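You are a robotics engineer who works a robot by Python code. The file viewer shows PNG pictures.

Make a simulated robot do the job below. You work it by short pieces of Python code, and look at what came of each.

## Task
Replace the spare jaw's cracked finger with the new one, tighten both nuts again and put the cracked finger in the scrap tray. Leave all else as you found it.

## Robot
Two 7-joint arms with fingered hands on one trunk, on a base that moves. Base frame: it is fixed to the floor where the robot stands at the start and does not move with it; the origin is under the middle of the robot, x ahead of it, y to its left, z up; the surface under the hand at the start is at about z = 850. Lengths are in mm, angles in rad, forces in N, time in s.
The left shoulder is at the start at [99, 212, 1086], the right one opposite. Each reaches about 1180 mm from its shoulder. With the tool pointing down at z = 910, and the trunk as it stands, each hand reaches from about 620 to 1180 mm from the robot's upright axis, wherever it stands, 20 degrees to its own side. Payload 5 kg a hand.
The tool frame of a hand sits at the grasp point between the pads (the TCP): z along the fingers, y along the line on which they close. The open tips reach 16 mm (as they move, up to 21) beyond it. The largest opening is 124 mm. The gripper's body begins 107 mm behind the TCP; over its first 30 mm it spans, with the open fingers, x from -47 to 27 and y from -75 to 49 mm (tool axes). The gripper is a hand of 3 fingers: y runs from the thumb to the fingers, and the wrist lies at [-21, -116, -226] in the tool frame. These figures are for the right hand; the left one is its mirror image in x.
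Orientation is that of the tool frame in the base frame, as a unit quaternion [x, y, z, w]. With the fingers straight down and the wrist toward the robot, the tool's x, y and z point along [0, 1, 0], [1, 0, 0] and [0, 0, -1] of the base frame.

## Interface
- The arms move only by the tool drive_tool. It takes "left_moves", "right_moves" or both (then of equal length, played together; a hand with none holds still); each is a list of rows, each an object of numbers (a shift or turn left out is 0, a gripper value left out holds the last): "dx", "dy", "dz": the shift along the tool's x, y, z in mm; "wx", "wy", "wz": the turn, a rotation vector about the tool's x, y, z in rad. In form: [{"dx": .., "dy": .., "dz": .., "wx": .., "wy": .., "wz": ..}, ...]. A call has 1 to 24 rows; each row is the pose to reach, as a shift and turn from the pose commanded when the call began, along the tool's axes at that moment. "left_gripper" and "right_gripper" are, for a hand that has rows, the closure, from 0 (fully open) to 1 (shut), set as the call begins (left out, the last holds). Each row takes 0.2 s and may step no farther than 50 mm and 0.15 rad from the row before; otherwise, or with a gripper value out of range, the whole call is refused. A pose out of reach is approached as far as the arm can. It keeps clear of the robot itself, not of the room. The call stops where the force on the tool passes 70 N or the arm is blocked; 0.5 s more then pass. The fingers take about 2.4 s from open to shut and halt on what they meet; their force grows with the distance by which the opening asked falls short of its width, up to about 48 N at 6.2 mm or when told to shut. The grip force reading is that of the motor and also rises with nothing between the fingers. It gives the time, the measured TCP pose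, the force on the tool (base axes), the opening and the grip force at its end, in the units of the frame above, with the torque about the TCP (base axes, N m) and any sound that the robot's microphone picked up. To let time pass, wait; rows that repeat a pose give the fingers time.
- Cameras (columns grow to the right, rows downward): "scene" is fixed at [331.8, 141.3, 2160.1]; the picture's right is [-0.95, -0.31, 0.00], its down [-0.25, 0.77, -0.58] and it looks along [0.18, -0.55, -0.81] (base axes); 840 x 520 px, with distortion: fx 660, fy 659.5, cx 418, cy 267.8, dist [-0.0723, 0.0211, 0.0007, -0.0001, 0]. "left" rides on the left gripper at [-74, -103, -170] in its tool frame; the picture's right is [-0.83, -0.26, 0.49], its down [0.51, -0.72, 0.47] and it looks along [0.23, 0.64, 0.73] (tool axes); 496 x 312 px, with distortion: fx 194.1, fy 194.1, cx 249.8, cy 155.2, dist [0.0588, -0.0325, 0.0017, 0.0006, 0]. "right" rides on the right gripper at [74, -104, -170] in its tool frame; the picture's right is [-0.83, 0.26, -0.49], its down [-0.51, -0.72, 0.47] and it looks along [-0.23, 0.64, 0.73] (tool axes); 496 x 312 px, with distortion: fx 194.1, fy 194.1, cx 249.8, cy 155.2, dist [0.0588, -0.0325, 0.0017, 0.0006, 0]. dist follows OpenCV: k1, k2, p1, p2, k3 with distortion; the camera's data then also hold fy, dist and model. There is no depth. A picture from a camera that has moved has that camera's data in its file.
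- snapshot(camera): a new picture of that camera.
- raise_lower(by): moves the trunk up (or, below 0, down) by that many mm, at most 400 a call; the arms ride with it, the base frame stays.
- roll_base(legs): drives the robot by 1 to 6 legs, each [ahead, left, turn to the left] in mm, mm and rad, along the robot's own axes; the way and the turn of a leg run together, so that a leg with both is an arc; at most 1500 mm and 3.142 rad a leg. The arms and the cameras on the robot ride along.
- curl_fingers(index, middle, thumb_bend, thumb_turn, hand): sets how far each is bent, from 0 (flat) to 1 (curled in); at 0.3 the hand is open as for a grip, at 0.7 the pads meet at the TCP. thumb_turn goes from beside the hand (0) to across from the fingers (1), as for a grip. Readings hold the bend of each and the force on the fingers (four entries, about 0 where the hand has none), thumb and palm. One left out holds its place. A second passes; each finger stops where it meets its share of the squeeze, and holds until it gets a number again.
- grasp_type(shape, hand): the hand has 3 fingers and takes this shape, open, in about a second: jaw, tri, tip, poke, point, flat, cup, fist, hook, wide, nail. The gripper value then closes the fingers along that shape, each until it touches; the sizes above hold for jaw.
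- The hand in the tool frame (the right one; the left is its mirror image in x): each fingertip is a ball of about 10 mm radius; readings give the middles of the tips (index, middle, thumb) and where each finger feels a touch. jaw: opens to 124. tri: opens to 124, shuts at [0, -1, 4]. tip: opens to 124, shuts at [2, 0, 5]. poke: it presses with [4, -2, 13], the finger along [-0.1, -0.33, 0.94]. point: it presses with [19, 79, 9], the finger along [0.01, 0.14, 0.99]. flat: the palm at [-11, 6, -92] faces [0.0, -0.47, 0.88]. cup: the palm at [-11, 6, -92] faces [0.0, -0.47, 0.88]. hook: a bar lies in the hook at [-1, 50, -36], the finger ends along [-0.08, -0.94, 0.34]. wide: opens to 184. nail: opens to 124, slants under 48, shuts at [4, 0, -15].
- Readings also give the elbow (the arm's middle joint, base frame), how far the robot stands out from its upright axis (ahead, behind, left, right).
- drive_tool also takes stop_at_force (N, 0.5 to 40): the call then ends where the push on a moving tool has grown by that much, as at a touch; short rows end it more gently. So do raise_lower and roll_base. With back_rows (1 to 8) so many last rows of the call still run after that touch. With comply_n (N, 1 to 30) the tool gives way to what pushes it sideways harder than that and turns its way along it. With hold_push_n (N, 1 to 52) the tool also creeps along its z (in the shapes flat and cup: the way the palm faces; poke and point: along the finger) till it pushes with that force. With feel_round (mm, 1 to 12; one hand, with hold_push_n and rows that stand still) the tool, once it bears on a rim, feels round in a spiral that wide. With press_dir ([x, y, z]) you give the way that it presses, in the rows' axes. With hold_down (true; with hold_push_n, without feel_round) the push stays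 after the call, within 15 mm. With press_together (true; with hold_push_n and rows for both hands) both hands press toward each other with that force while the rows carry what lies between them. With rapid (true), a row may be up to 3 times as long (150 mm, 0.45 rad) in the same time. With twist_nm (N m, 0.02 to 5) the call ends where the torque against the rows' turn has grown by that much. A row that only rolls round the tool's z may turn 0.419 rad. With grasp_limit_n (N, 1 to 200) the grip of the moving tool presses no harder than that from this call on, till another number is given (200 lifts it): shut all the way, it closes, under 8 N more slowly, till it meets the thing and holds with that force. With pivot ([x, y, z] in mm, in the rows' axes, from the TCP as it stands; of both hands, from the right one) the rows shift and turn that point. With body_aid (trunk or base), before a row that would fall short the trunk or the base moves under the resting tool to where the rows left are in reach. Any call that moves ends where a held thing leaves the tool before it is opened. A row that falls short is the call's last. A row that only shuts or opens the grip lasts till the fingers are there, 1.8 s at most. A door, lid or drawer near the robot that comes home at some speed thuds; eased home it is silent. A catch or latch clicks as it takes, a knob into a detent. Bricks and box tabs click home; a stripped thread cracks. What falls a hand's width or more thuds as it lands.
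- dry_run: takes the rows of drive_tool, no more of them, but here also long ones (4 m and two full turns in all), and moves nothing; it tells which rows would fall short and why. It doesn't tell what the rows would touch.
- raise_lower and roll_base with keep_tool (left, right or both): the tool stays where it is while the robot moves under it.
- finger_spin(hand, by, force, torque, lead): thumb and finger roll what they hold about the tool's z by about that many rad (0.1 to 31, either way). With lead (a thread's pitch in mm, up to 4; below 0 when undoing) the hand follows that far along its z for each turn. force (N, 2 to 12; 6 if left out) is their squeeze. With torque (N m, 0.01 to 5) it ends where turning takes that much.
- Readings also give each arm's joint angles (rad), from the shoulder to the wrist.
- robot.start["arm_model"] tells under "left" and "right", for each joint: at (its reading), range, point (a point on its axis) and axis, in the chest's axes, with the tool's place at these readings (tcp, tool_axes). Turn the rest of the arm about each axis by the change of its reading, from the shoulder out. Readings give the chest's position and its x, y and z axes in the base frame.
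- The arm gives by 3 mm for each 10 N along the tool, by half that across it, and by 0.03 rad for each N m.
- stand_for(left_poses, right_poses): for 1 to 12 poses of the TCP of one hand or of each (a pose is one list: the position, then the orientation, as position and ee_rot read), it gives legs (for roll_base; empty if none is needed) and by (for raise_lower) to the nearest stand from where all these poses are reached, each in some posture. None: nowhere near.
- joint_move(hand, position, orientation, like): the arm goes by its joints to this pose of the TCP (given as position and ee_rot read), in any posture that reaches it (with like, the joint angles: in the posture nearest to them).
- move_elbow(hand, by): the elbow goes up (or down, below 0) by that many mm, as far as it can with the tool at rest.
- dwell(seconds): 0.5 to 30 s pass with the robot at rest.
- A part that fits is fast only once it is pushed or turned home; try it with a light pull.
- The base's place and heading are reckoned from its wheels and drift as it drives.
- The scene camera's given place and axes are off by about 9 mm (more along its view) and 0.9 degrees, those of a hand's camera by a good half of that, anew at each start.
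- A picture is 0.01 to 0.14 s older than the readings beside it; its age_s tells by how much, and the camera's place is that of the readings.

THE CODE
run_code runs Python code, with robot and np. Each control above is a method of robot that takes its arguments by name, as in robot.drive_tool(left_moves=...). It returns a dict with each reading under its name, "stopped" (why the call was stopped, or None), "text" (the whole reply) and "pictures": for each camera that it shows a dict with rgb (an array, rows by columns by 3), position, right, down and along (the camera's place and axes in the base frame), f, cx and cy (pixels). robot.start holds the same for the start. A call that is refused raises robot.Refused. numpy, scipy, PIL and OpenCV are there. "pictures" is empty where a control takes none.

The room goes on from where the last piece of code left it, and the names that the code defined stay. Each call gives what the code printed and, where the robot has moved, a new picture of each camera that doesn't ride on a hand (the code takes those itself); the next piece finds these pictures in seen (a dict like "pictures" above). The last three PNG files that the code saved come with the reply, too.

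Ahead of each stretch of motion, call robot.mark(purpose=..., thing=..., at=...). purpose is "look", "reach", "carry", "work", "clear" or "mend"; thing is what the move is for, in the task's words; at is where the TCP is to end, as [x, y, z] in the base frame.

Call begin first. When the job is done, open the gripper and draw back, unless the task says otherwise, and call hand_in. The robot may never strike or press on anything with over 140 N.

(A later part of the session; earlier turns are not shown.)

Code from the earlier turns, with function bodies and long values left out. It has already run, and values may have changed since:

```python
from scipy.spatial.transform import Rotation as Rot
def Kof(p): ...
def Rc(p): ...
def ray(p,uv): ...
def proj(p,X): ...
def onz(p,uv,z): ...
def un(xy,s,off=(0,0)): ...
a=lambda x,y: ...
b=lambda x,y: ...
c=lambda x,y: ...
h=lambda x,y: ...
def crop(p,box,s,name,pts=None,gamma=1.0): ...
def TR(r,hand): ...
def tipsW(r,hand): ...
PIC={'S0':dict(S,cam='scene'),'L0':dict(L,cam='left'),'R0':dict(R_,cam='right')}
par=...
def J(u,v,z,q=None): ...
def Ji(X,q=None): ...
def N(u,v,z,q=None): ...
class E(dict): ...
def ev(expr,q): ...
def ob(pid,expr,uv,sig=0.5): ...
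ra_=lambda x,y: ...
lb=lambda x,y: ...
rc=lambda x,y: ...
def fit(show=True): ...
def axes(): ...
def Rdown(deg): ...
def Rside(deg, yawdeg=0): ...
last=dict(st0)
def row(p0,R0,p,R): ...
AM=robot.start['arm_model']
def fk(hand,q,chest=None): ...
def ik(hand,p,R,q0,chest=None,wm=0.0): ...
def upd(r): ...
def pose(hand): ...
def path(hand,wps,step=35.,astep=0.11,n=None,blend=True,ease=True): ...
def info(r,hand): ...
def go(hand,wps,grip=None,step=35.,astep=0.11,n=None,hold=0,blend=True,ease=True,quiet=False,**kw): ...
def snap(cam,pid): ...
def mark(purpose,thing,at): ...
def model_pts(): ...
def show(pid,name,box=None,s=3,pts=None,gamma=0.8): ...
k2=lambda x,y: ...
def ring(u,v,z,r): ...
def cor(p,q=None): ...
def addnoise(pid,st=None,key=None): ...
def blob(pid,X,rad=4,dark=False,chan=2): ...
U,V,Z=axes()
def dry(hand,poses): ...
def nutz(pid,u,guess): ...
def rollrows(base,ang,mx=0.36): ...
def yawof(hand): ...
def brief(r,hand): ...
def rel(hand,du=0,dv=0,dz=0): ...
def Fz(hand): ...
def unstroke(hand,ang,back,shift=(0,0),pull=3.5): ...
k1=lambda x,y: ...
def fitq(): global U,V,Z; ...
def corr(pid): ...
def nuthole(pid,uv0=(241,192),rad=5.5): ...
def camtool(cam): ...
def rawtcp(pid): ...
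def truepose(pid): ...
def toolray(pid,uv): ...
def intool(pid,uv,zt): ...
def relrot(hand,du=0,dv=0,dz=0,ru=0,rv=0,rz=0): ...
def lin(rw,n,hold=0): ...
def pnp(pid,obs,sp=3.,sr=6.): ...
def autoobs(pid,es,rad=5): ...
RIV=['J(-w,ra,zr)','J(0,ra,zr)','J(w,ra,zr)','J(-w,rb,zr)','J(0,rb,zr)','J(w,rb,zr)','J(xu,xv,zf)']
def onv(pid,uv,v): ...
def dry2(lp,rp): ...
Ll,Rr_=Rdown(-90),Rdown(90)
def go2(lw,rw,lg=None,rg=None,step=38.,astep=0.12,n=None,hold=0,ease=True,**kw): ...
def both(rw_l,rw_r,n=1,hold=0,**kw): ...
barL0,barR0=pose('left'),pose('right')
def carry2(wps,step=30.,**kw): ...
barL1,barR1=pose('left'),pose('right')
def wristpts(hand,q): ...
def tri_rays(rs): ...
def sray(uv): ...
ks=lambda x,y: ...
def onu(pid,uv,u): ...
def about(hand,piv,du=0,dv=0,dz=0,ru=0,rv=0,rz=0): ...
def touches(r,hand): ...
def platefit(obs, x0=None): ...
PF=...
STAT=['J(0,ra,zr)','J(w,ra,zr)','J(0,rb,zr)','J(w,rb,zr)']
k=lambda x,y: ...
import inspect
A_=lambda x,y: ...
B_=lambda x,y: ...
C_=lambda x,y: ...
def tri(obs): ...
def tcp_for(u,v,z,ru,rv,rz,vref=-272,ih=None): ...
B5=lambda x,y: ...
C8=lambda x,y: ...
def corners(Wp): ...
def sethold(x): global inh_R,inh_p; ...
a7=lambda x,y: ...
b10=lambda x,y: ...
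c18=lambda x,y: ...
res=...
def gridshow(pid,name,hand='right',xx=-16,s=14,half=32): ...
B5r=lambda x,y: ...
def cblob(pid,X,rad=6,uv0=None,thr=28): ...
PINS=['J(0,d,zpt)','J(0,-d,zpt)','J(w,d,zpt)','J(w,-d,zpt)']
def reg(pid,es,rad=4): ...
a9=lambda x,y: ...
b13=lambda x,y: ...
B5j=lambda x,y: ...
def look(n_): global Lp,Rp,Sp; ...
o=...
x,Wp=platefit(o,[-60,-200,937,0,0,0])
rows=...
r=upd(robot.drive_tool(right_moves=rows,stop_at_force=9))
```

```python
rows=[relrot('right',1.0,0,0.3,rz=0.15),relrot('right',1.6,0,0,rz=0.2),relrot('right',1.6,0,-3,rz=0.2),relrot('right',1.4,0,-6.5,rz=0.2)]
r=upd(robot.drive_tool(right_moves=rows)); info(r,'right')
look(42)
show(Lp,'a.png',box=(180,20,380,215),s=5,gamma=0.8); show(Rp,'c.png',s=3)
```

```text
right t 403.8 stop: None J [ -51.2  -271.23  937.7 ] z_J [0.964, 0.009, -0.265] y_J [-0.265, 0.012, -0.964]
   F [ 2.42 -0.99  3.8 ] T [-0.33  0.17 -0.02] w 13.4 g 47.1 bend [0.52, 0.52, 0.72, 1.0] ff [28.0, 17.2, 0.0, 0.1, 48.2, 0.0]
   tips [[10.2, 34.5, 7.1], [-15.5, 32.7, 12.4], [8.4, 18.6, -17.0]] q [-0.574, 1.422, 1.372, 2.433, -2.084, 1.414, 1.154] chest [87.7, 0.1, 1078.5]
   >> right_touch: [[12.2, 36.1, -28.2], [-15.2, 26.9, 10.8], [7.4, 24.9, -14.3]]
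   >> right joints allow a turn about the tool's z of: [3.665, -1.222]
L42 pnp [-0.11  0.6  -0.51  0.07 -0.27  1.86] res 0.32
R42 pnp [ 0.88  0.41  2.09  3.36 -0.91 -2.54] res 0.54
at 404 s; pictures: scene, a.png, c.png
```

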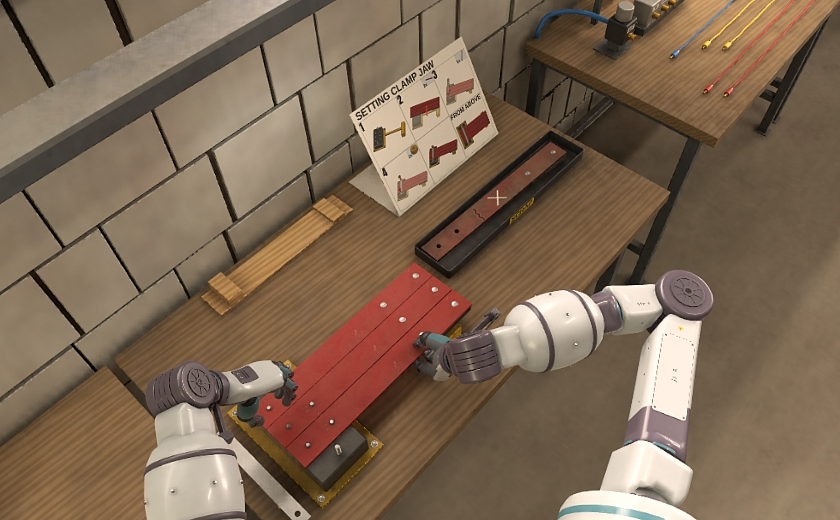

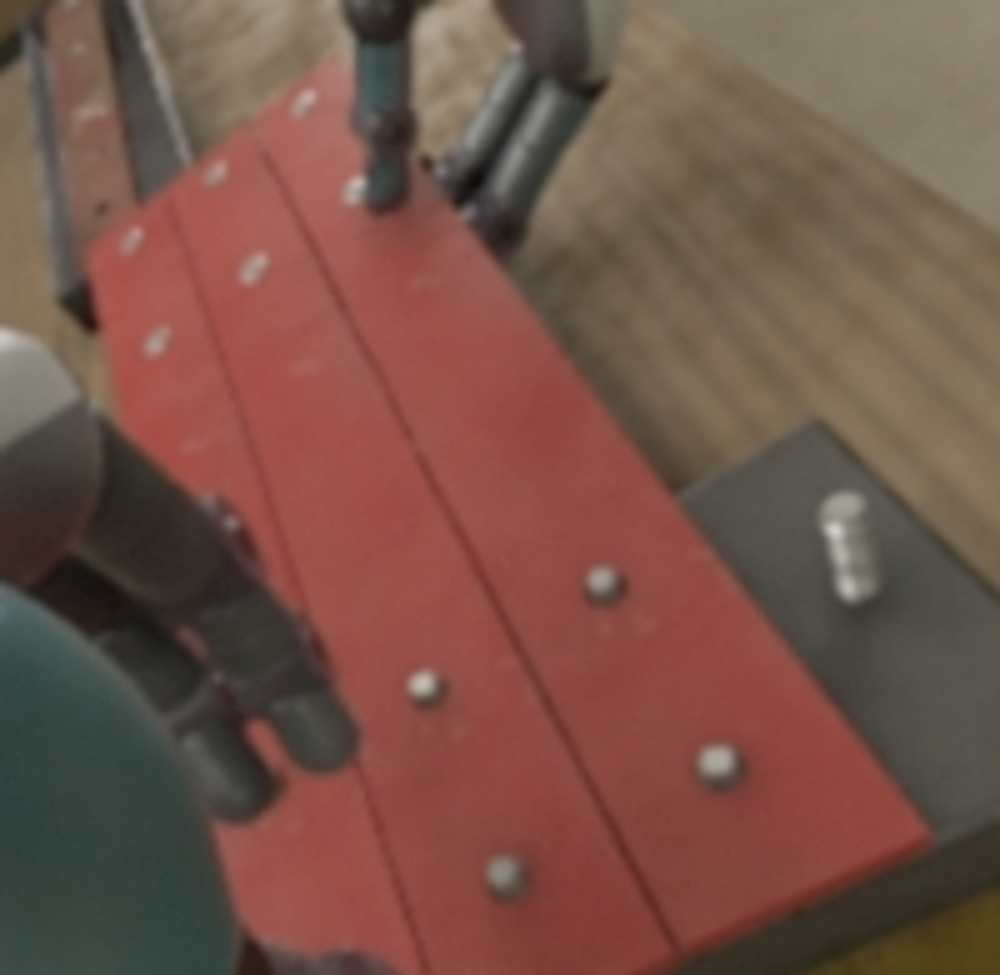

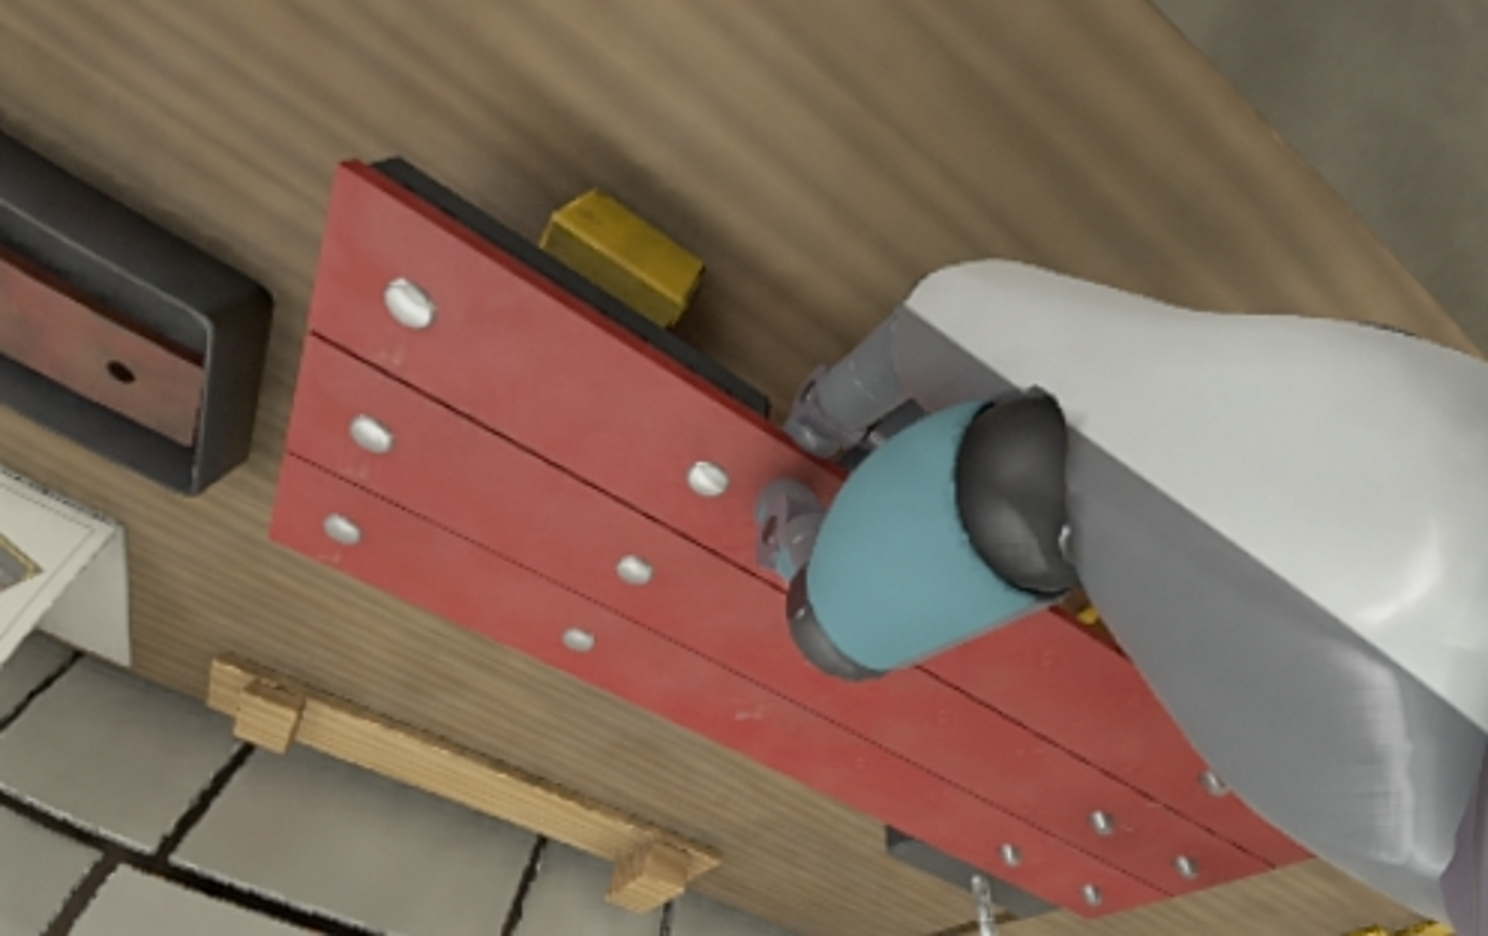

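```python
mark('clear','new finger',J(-112,-268,1000))
r=upd(robot.curl_fingers(index=0.47,middle=0.48,thumb_bend=0.6,hand='right')); info(r,'right')
print([Ji(t).round(1).tolist() for t in tipsW(last,'right')])
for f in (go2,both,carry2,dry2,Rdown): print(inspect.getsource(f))
print(Ji(barL1) if np.shape(barL1)==(3,) else barL1, Ji(barR1) if np.shape(barR1)==(3,) else barR1,Ji(barL0),Ji(barR0))
for pid in ('L17','L18','L19','L20','L21','L22'):
    st=PIC[pid]['st']; print(pid,st['t'],'L',Ji(np.array(st['left_position'])).round(1),st['left_width'],st['left_joint angles'],'R',Ji(np.array(st['right_position'])).round(1),st['right_width'],st['right_joint angles'])
look(43); show(Rp,'c.png',s=3)
```

```text
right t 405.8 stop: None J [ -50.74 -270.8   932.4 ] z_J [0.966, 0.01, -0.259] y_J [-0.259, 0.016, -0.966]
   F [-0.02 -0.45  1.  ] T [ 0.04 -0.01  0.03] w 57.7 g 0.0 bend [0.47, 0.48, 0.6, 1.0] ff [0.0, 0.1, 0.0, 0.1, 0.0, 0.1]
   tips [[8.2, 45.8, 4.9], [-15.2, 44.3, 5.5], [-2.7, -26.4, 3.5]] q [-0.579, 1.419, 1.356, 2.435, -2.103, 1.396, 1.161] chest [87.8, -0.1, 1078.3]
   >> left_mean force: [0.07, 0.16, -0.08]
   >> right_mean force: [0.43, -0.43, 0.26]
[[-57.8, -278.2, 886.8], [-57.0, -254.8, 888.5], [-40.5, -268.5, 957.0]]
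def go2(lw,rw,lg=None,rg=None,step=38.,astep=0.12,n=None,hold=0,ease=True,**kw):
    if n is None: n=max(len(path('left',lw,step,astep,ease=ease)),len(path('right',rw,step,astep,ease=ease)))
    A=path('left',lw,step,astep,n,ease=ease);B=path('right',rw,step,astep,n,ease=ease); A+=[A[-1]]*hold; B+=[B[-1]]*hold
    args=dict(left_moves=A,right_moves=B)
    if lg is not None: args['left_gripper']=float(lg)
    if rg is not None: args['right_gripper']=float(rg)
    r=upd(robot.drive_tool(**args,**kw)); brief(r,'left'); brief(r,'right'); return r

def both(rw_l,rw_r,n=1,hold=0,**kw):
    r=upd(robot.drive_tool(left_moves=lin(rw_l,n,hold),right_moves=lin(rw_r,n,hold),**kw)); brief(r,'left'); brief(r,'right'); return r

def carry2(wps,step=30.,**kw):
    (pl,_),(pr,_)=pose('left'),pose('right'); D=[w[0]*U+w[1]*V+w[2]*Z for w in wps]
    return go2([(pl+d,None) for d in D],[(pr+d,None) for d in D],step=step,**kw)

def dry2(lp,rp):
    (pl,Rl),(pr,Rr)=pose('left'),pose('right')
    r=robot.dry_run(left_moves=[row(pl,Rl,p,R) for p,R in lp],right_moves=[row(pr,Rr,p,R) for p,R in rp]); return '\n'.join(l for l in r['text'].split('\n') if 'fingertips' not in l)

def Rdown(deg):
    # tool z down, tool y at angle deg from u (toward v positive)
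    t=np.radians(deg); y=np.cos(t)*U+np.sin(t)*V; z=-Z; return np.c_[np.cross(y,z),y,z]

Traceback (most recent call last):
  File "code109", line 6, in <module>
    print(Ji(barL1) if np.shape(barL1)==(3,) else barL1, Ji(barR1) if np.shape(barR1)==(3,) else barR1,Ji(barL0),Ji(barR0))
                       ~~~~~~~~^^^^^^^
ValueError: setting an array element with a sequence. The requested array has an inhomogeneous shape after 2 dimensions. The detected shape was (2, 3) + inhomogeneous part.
at 406 s; pictures: scene
```

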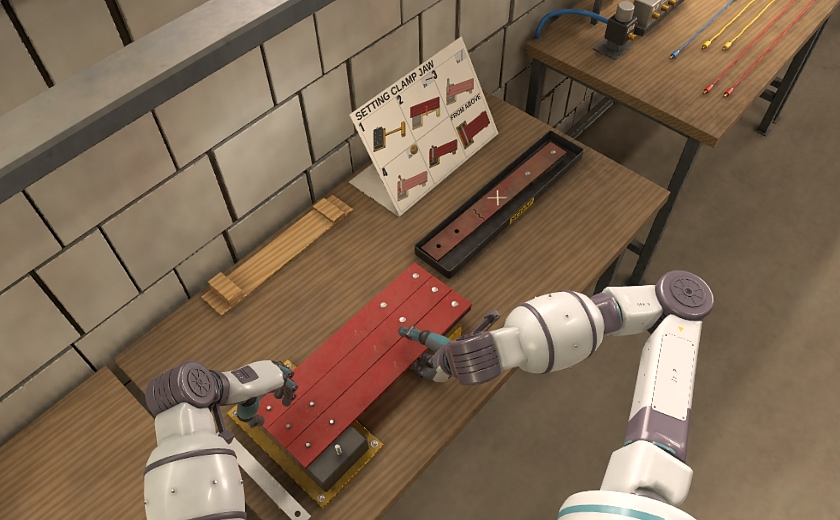

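```python
for nm in ('barL1','barR1','barL0','barR0'): print(nm,Ji(globals()[nm][0]).round(1),(np.c_[U,V,Z].T@globals()[nm][1]).round(3).tolist())
for pid in ('L17','L18','L19','L20','L21','L22'):
    st=PIC[pid]['st']; print(pid,st['t'],'L',Ji(np.array(st['left_position'])).round(1),st['left_width'],st['left_joint angles'],'R',Ji(np.array(st['right_position'])).round(1),st['right_width'],st['right_joint angles'])
    print('     tipsL',[Ji(t).round(1).tolist() for t in tipsW(st,'left')],'tipsR',[Ji(t).round(1).tolist() for t in tipsW(st,'right')])
def Rmix(th,yaw): return Rside(th,yaw)
rp=[(J(-97,-270,932),Rside(29)),(J(-110,-262,1000),Rside(48,-5)),(J(-30,-140,1020),Rside(75,-40)),(J(60,40,1000),Rside(88,-75)),(J(88.6,134.7,950),Rr_),(J(88.6,134.7,880),Rr_),(J(109,0.6,927),Rr_)]
print(np.abs(Rside(90,-90)-Rr_).max())
print(dry('right',rp))
q=np.array(last['right_joint angles'])
for p_,R_ in rp:
    q,e=ik('right',p_,R_,q,wm=3); print(q.round(2),round(e,1),[Ji(t).round(0).tolist() for t in fk('right',q)[2][[3,5]]])
print(AM['right']['range'])
show('L21','a.png',s=3); show('R15','b.png',s=3); show('L22','c.png',s=3)
```

```text
barL1 [-138.7  131.5  880.9] [[1.0, 0.002, -0.002], [0.002, -1.0, -0.0], [-0.002, 0.0, -1.0]]
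barR1 [ 88.6 134.7 880.2] [[-1.0, 0.003, -0.003], [0.003, 1.0, 0.003], [0.003, 0.003, -1.0]]
barL0 [-118.    -2.6  926.4] [[1.0, 0.002, -0.002], [0.002, -1.0, -0.0], [-0.002, 0.0, -1.0]]
barR0 [109.1   0.6 926.9] [[-1.0, 0.002, -0.001], [0.002, 1.0, 0.004], [0.001, 0.004, -1.0]]
L17 305.4 L [ 22.3  -1.3 958.6] 4.4 [2.318, -0.082, -1.433, 0.915, 2.131, -1.398, -1.002] R [-111.4 -443.1 1072.4] 123.5 [0.353, 1.246, 1.211, 1.963, 1.485, -1.864, 0.091]
     tipsL [[13.6, -15.5, 953.7], [37.5, -14.9, 953.2], [22.7, 10.2, 955.4]] tipsR [[-50.9, -405.3, 1068.2], [-39.2, -428.0, 1067.8], [-177.5, -472.4, 1070.4]]
L18 309.3 L [-119.4   -2.2  957.6] 42.5 [2.37, 0.197, -1.485, 1.541, 2.108, -1.173, -0.693] R [111.7   0.2 964.2] 43.7 [-0.349, 2.253, 0.942, 1.349, 2.463, -1.073, -0.967]
     tipsL [[-127.5, -32.8, 952.8], [-103.6, -34.1, 952.4], [-118.9, 30.3, 954.9]] tipsR [[103.7, 31.5, 959.6], [127.0, 31.3, 960.0], [112.3, -32.0, 961.0]]
L19 315.6 L [-118.    -2.6  964.1] 24.6 [2.388, 0.197, -1.487, 1.539, 2.124, -1.176, -0.695] R [109.1   0.3 964.5] 24.5 [-0.333, 2.25, 0.935, 1.354, 2.473, -1.075, -0.965]
     tipsL [[-125.9, -21.8, 958.7], [-101.7, -22.9, 960.3], [-117.1, 22.7, 960.8]] tipsR [[101.5, 20.0, 959.4], [125.7, 21.7, 960.2], [108.9, -25.0, 961.0]]
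L20 318.2 L [-140.5  134.8  919.6] 24.6 [2.295, 0.435, -1.477, 1.644, 2.108, -1.234, -0.831] R [ 85.9 135.3 920.2] 24.5 [-0.503, 2.396, 1.08, 1.37, 2.356, -0.939, -0.791]
     tipsL [[-148.5, 115.6, 914.2], [-124.3, 114.5, 915.8], [-140.9, 160.1, 917.1]] tipsR [[78.3, 154.9, 915.1], [102.5, 156.7, 915.8], [85.7, 109.9, 916.7]]
L21 320.9 L [-138.7  131.1  881.2] 24.6 [2.25, 0.435, -1.499, 1.653, 2.068, -1.197, -0.845] R [ 88.7 134.9 880.4] 24.2 [-0.552, 2.393, 1.075, 1.375, 2.346, -0.895, -0.813]
     tipsL [[-146.6, 111.9, 875.8], [-122.4, 110.8, 877.4], [-137.0, 156.5, 878.5]] tipsR [[81.1, 154.6, 875.3], [105.3, 156.3, 876.0], [88.5, 109.5, 876.9]]
L22 324.8 L [-139.9  132.   969.7] 43.6 [2.347, 0.421, -1.438, 1.616, 2.149, -1.288, -0.806] R [ 88.3 134.4 969.4] 42.3 [-0.456, 2.407, 1.105, 1.335, 2.37, -1.012, -0.775]
     tipsL [[-148.9, 101.1, 965.0], [-124.6, 100.3, 963.9], [-140.1, 164.6, 967.1]] tipsR [[79.4, 164.3, 964.2], [104.9, 164.1, 964.0], [87.4, 102.8, 966.8]]
0.0007538282914784089
right hand would fall short: row 6 (row 6: the arm would meet the other arm; short by 11.0 mm and 0.0 rad; another posture of the arm reaches the last pose; with body_aid the robot looks for a place from which the rows are in reach)
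[-0.41  1.45  1.31  2.42 -1.81  1.61  1.13] 0.1 [[-437.0, -632.0, 1046.0], [-238.0, -249.0, 1143.0]]
[ 0.84  2.06 -0.03  2.2  -1.16  1.38  1.06] 0.0 [[-450.0, -577.0, 1292.0], [-173.0, -235.0, 1245.0]]
[ 0.05  2.16  0.64  1.66 -0.71  1.51  1.51] 0.0 [[-294.0, -466.0, 1285.0], [25.0, -158.0, 1268.0]]
[-0.45  2.27  1.17  1.38 -0.76  1.26  2.11] 0.0 [[-199.0, -376.0, 1206.0], [109.0, -59.0, 1229.0]]
[-0.57  2.38  1.22  1.34 -0.88  1.02  2.4 ] 0.0 [[-173.0, -323.0, 1183.0], [110.0, 19.0, 1176.0]]
[-0.63  2.38  1.17  1.37 -0.88  0.92  2.36] 0.0 [[-167.0, -323.0, 1160.0], [110.0, 19.0, 1106.0]]
[-0.45  2.22  1.01  1.38 -0.74  1.03  2.18] 0.0 [[-207.0, -401.0, 1192.0], [130.0, -115.0, 1153.0]]
[[-1.15192, 2.96706], [-0.40143, 2.56563], [-2.56563, 2.56563], [0.03491, 2.51327], [-2.86234, 2.86234], [-2.00713, 2.00713], [-3.00197, 3.00197]]
at 406 s; pictures: scene, a.png, b.png, c.png
```

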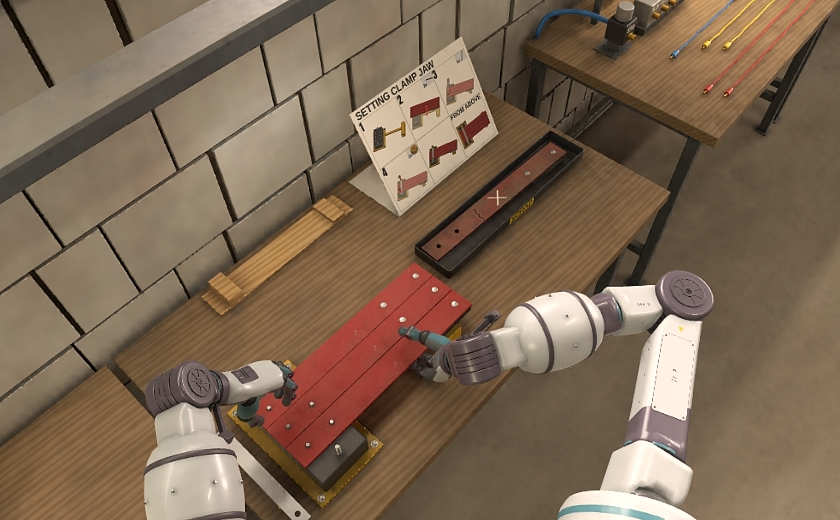

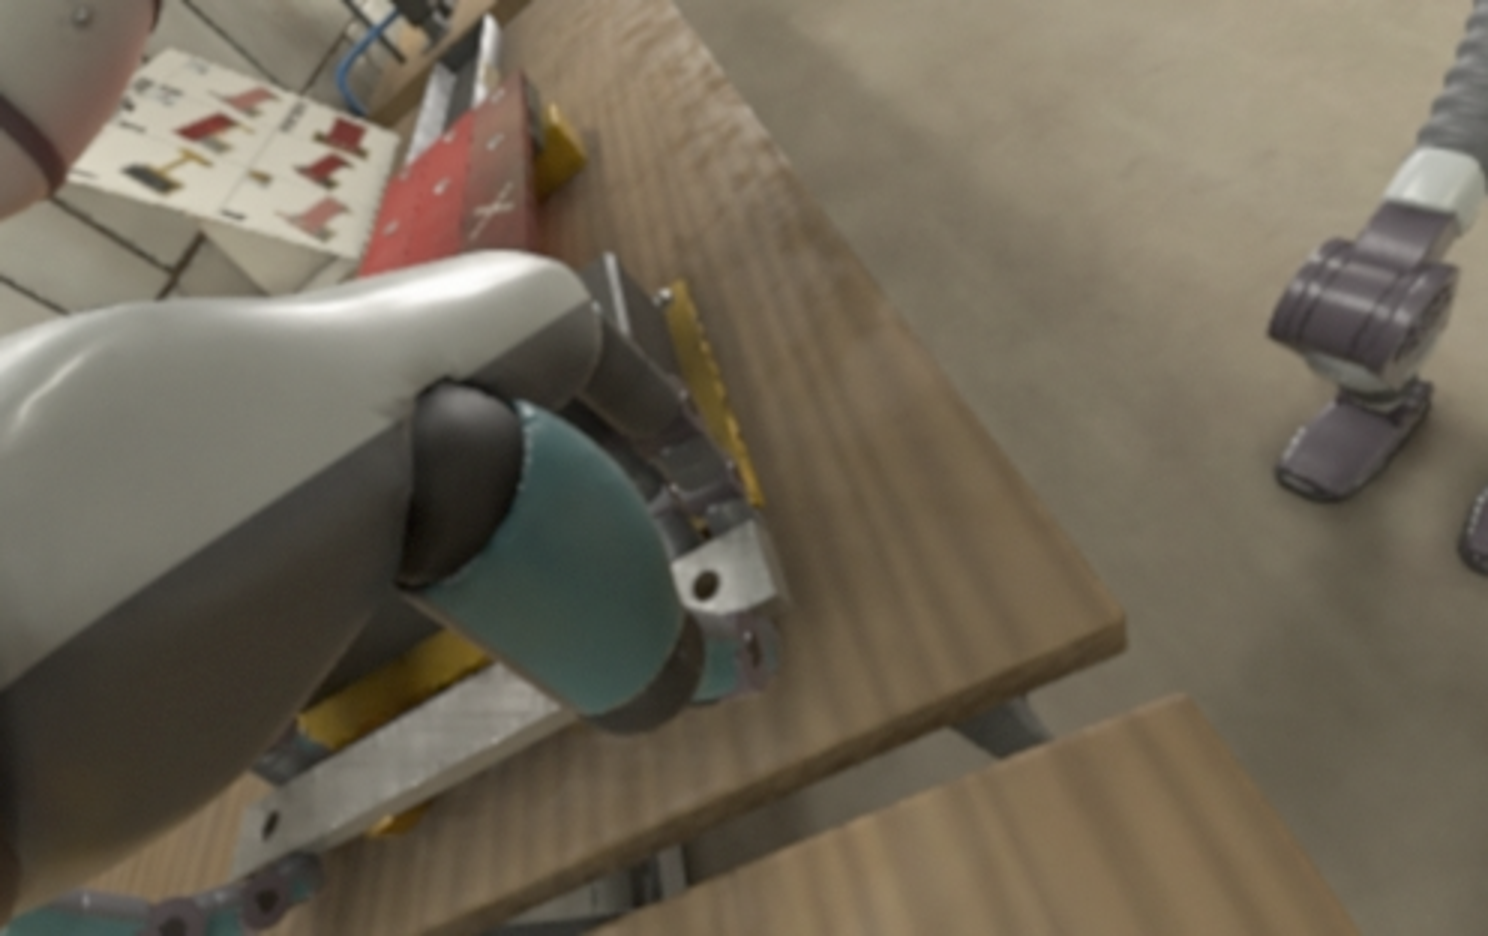

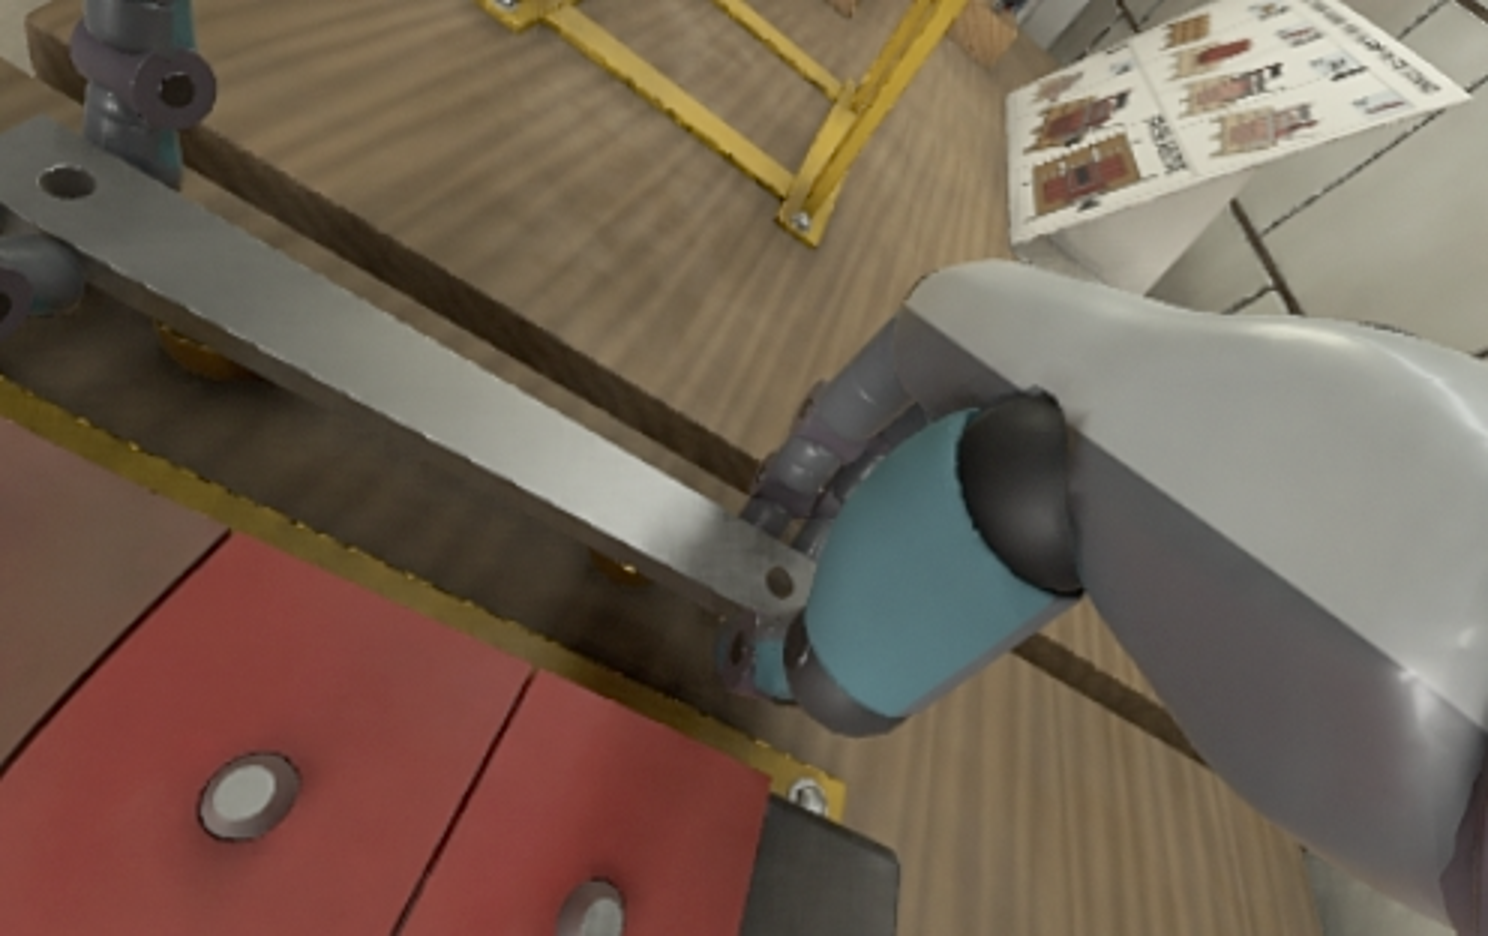

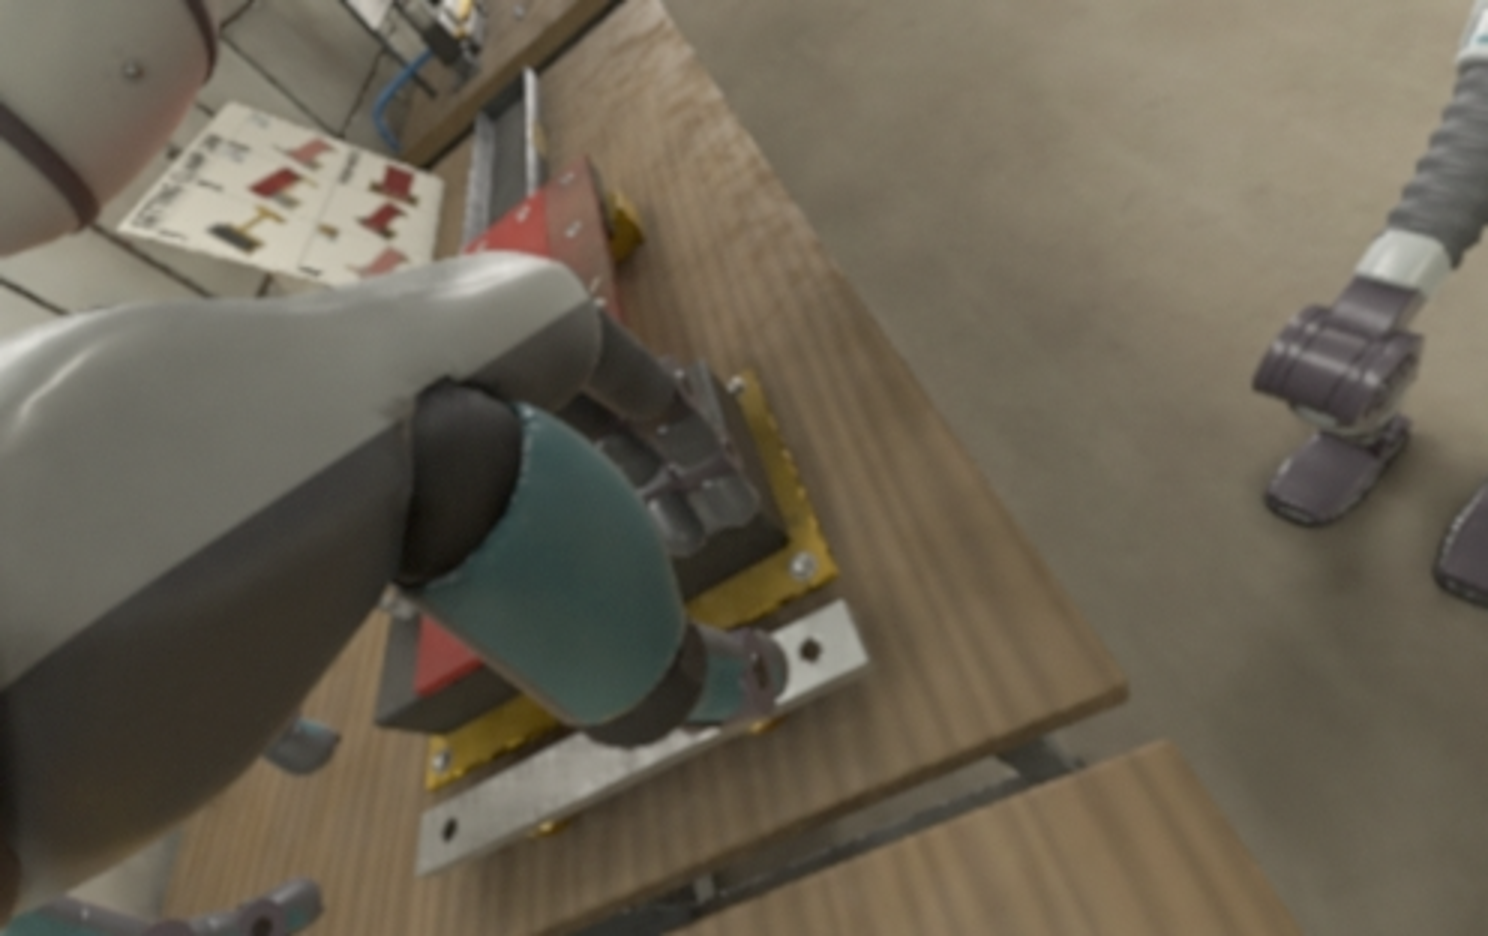

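```python
rp=[(J(-100,-270,930),Rside(28)),(J(-116,-266,965),Rside(38)),(J(-105,-245,1015),Rside(52,-10)),(J(-30,-140,1025),Rside(75,-40)),(J(62,50,1010),Rside(88,-77)),(J(86,125,985),Rr_),(J(88.6,134.7,935),Rr_)]
lp=[(J(-115,125,975),Ll),(J(-139,133.5,935),Ll)]
B=path('right',rp,step=40,astep=0.12,n=24)
# slower start for the slip-out: build by time stamps instead
from scipy.interpolate import PchipInterpolator
def timed(hand,wps,ts,n):
    p0,R0=pose(hand); P=np.array([p0]+[w[0] for w in wps]); Q=Rot.from_matrix(np.array([R0]+[w[1] for w in wps])); T=np.r_[0,ts]
    f=PchipInterpolator(T,P); rv=PchipInterpolator(T,(Q[0].inv()*Q).as_rotvec())
    return [row(p0,R0,f(min(i+1,T[-1])),R0@Rot.from_rotvec(rv(min(i+1,T[-1]))).as_matrix()) for i in range(n)]
def chk(rows):
    a=np.array([[0]*6]+[[r_.get(k,0) for k in ('dx','dy','dz','wx','wy','wz')] for r_ in rows]); Q=Rot.from_rotvec(a[:,3:])
    print('max step',np.linalg.norm(np.diff(a[:,:3],axis=0),axis=1).max().round(1),'max turn',(Q[:-1].inv()*Q[1:]).magnitude().max().round(3))
B=timed('right',rp,[3.5,5.3,7.5,12.6,18.4,21.3,24],24); A=timed('left',lp,[13,20],24); chk(A); chk(B)
p0,R0=pose('right')
for rw in B[:9]:
    p_=p0+R0@np.array([rw['dx'],rw['dy'],rw['dz']]); R_=R0@Rot.from_rotvec([rw['wx'],rw['wy'],rw['wz']]).as_matrix()
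    print(Ji(p_).round(0),'mid tip',Ji(p_+R_@np.array([-15,44.3,5.5])).round(0),'idx dip',Ji(p_+R_@np.array([8,47,-14])).round(0),'mid pip',Ji(p_+R_@np.array([-15,67,-42])).round(0))
print(robot.dry_run(left_moves=A,right_moves=B)['text'].split('\n')[0])
print(dry2([(J(-139,133.5,935),Ll)]*6+[(J(-139,133.5,880),Ll),(J(-118,-2.5,960),Ll),(J(-118,-2.5,926),Ll)],rp[:4]+rp[5:]+[(J(88.6,134.7,880),Rr_),(J(109,0.6,960),Rr_),(J(109,0.6,926),Rr_)]).split('\n')[0])
```

```text
max step 17.8 max turn 0.001
max step 39.7 max turn 0.151
[ -67. -272.  931.] mid tip [ -76. -256.  887.] idx dip [ -95. -279.  890.] mid pip [-128. -256.  880.]
[ -82. -272.  930.] mid tip [ -93. -256.  887.] idx dip [-112. -279.  892.] mid pip [-146. -256.  883.]
[ -94. -271.  930.] mid tip [-109. -256.  888.] idx dip [-128. -279.  894.] mid pip [-161. -256.  888.]
[-106. -269.  935.] mid tip [-123. -254.  894.] idx dip [-141. -277.  901.] mid pip [-176. -254.  898.]
[-115. -267.  958.] mid tip [-136. -252.  919.] idx dip [-154. -275.  928.] mid pip [-188. -252.  929.]
[-115. -261.  983.] mid tip [-141. -245.  947.] idx dip [-158. -268.  958.] mid pip [-191. -244.  962.]
[-109. -251. 1009.] mid tip [-137. -232.  976.] idx dip [-154. -253.  989.] mid pip [-184. -226.  997.]
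[-101. -238. 1017.] mid tip [-130. -216.  987.] idx dip [-148. -236. 1001.] mid pip [-175. -206. 1012.]
[ -89. -222. 1020.] mid tip [-118. -196.  993.] idx dip [-137. -214. 1009.] mid pip [-159. -183. 1023.]
every row is in reach
every row is in reach
at 406 s; pictures: scene
```

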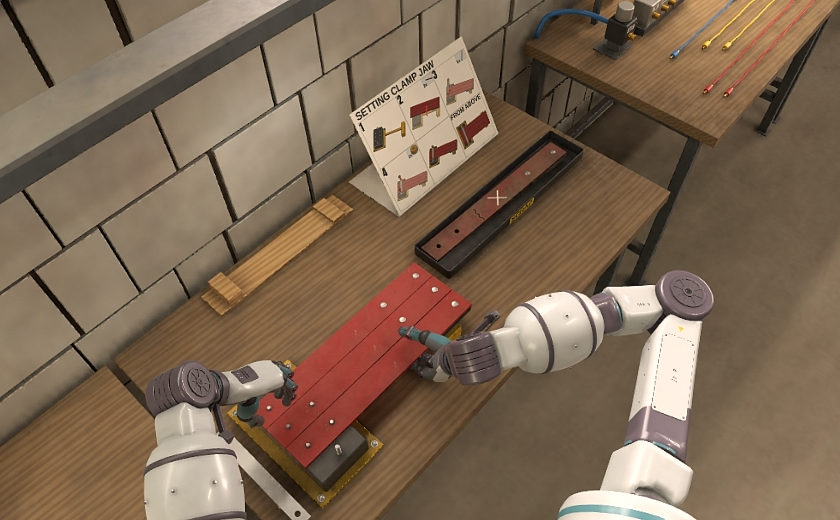

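```python
rp[2]=(J(-105,-245,1015),Rside(51,-10)); rp[3]=(J(-30,-140,1025),Rside(74,-41))
best=None
for ts in ([3.5,5.3,7.5,12.9,18.4,21.3,24],[3.5,5.3,7.6,13.1,18.6,21.3,24],[3.4,5.1,7.4,13,18.7,21.4,24]):
    Bx=timed('right',rp,ts,24); a_=np.array([[0]*3]+[[r_['wx'],r_['wy'],r_['wz']] for r_ in Bx]); Q=Rot.from_rotvec(a_); m=(Q[:-1].inv()*Q[1:]).magnitude().max()
    if best is None or m<best[0]: best=(m,Bx)
B=best[1]; chk(B)
t_=robot.dry_run(left_moves=A,right_moves=B)['text'].split('\n')[0]; print(t_)
if best[0]<0.149 and t_.startswith('every'):
    mark('reach','clamp bar',J(88.6,134.7,880))
    r=upd(robot.drive_tool(left_moves=A,right_moves=B)); info(r,'left'); info(r,'right')
    snap('left','L44'); snap('right','R44'); snap('scene','S44')
    show('L44','a.png',s=3); show('R44','b.png',s=3)
```

```text
max step 42.1 max turn 0.137
every row is in reach
left t 411.0 stop: None J [-140.76  132.8   933.4 ] z_J [0.002, 0.0, -1.0] y_J [-0.0, -1.0, -0.0]
   F [0.81 0.15 1.1 ] T [0.02 0.03 0.02] w 43.5 g 0.1 bend [0.57, 0.57, 0.56, 1.0] ff [0.0, 0.0, 0.1, 0.0, 0.0, 0.0]
   tips [[-9.0, 30.9, 4.8], [15.3, 31.7, 5.8], [-0.2, -32.6, 2.6]] q [2.262, 0.429, -1.433, 1.637, 2.08, -1.264, -0.817] chest [88.1, -0.6, 1079.1]
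   >> left joints allow a turn about the tool's z of: [2.269, -4.014]
   >> right joints allow a turn about the tool's z of: [0.349, -0.698]
right t 411.0 stop: None J [ 88.63 135.01 932.1 ] z_J [-0.002, -0.0, -1.0] y_J [0.0, 1.0, -0.0]
   F [ 0.3  -0.41 -0.3 ] T [ 0.03 -0.02 -0.03] w 57.4 g 0.1 bend [0.47, 0.48, 0.6, 1.0] ff [0.1, 0.0, 0.0, 0.0, 0.0, 0.1]
   tips [[8.2, 45.8, 4.9], [-15.2, 44.3, 5.5], [-2.7, -26.4, 3.5]] q [-0.654, 2.365, 1.33, 1.353, -0.97, 1.044, 2.435] chest [88.1, -0.6, 1079.1]
   >> left joints allow a turn about the tool's z of: [2.269, -4.014]
   >> right joints allow a turn about the tool's z of: [0.349, -0.698]
at 411 s; pictures: scene, a.png, b.png
```

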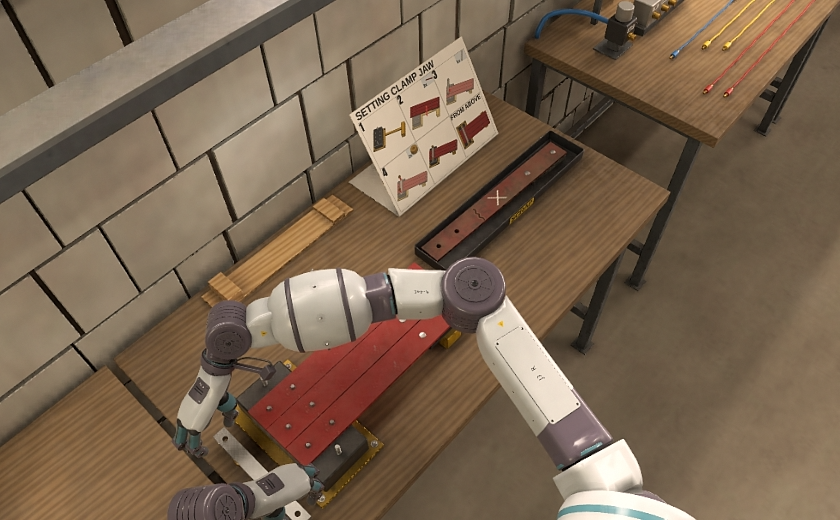

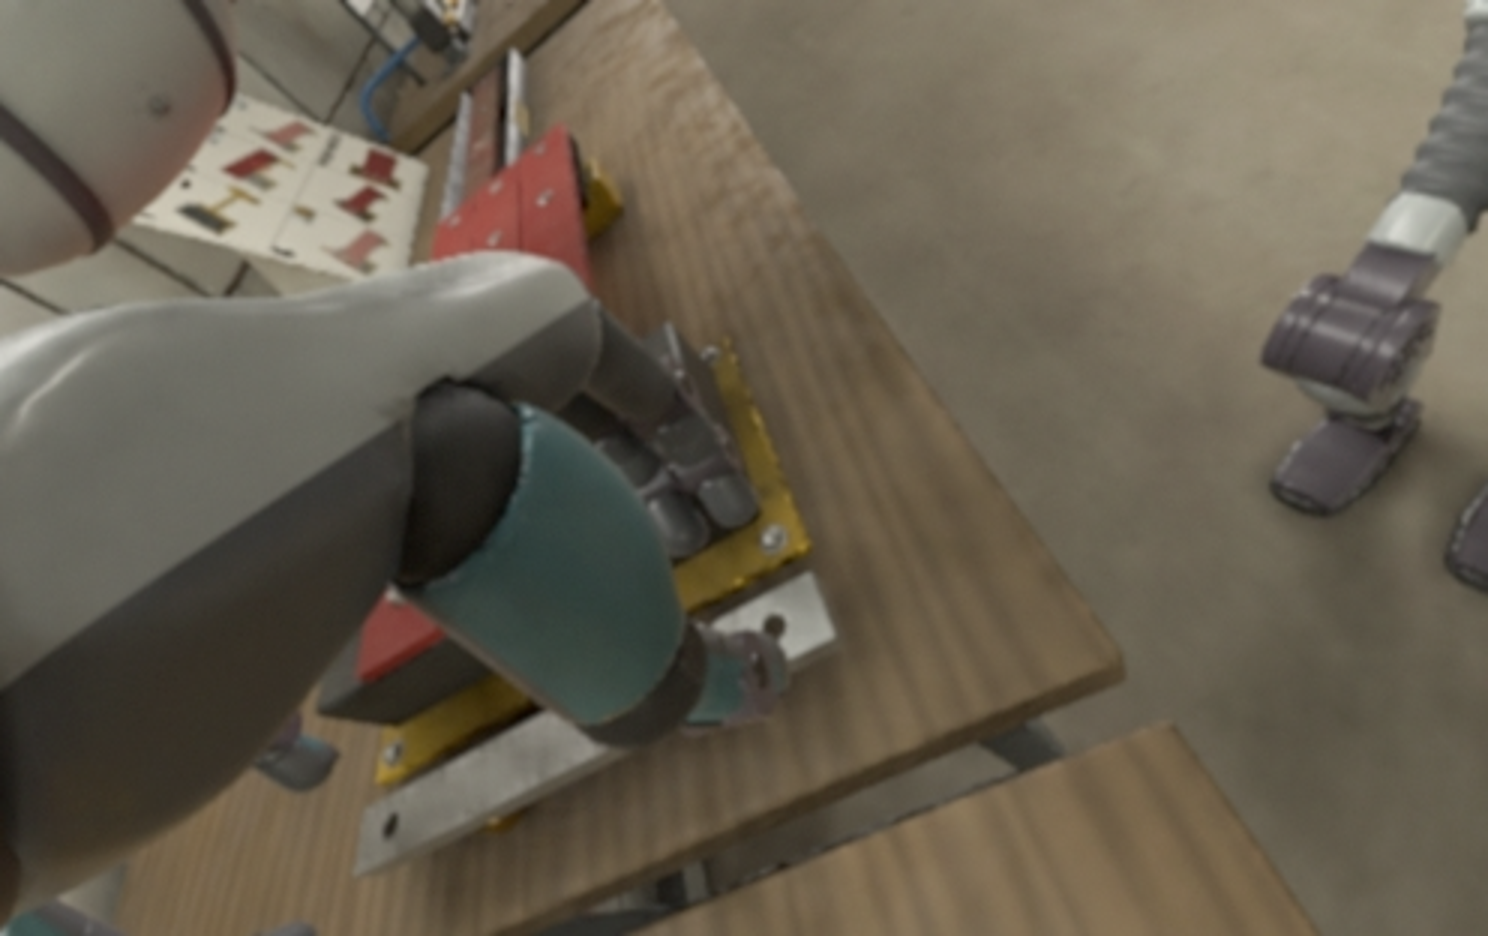

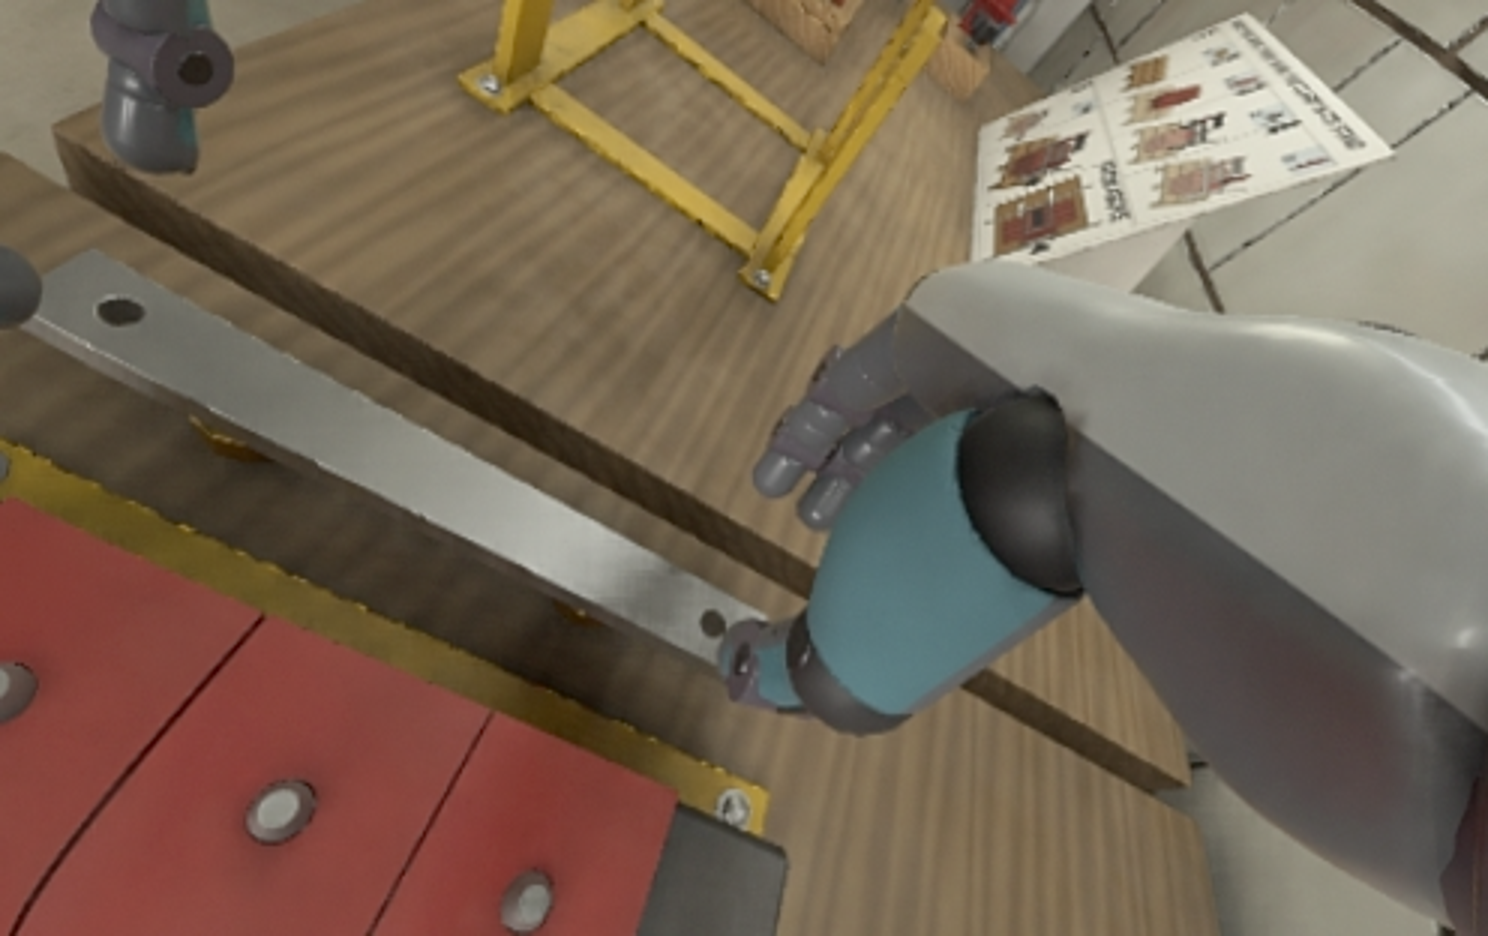

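```python
oL=[('J(-su,sv,zs)',h(771,539)),('J(su,sv,zs)',h(393,751)),('J(-su,-sv2,zs)',h(708,354))]+autoobs('L44',RIV[:2]+RIV[3:6],3)
print([(e,np.round(uv-proj(cor(PIC['L44']),ev(e,par))[0],1).tolist()) for e,uv in oL]); pnp('L44',oL,1.5,3)
oR=[('J(su,sv,zs)',h(733,806)),('J(0,d,zpt)',h(279,810)),('J(w,d,zpt)',h(533,903)),('J(w+hw,v0,zf)',h(677,793))]
print([(e,np.round(uv-proj(cor(PIC['R44']),ev(e,par))[0],1).tolist()) for e,uv in oR]); pnp('R44',oR,1.5,3)
print('corr L',(corr('L44')@np.c_[U,V,Z]).round(1),'R',(corr('R44')@np.c_[U,V,Z]).round(1))
Lc,Rc_,Sc=cor(PIC['L44']),cor(PIC['R44']),cor(PIC['S44'])
nL=cblob('L44',None,5,h(774,624)); fL=cblob('L44',None,6,h(390,826)); nR=cblob('R44',None,10,h(120,310)); fR=h(712,623)
fS=cblob('S44',None,4,(225,439)); nS=cblob('S43',None,4,(297,513.5))
Xn,res=tri([(Lc,nL),(Rc_,nR),(Sc,nS)]); print('near hole',Ji(Xn),res)
Xf,res=tri([(Lc,fL),(Rc_,fR),(Sc,fS)]); print('far hole',Ji(Xf),res)
print('true TCP L',Ji(truepose('L44')[0]),'R',Ji(truepose('R44')[0]))
```

```text
[('J(-su,sv,zs)', [-0.3, -0.7]), ('J(su,sv,zs)', [0.4, -1.4]), ('J(-su,-sv2,zs)', [-0.2, -1.2]), ('J(-w,ra,zr)', [0.1, 0.5]), ('J(0,ra,zr)', [0.2, 0.5]), ('J(-w,rb,zr)', [0.5, -0.2]), ('J(0,rb,zr)', [0.3, 0.4]), ('J(w,rb,zr)', [-1.4, -2.5])]
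L44 pnp [0.65 1.8  0.49 0.06 0.01 0.07] res 2.31
[('J(su,sv,zs)', [-2.1, -0.3]), ('J(0,d,zpt)', [-3.3, 2.2]), ('J(w,d,zpt)', [-3.5, 1.9]), ('J(w+hw,v0,zf)', [-3.3, 1.0])]
R44 pnp [ 1.97  0.55  2.24 -2.68  0.87 -3.14] res 0.78
corr L [0.6 2.7 1.3] R [1.  0.3 0.9]
Traceback (most recent call last):
  File "code113", line 9, in <module>
    fS=cblob('S44',None,4,(225,439)); nS=cblob('S43',None,4,(297,513.5))
                                         ~~~~~^^^^^^^^^^^^^^^^^^^^^^^^^^
  File "code103", line 3, in cblob
    p=PIC[pid]; uv=proj(cor(p),X)[0] if uv0 is None else np.array(uv0,float); g=p['rgb'].astype(float); c0=uv.copy()
      ~~~^^^^^
KeyError: 'S43'
at 411 s; pictures: none, as the robot has not moved
```

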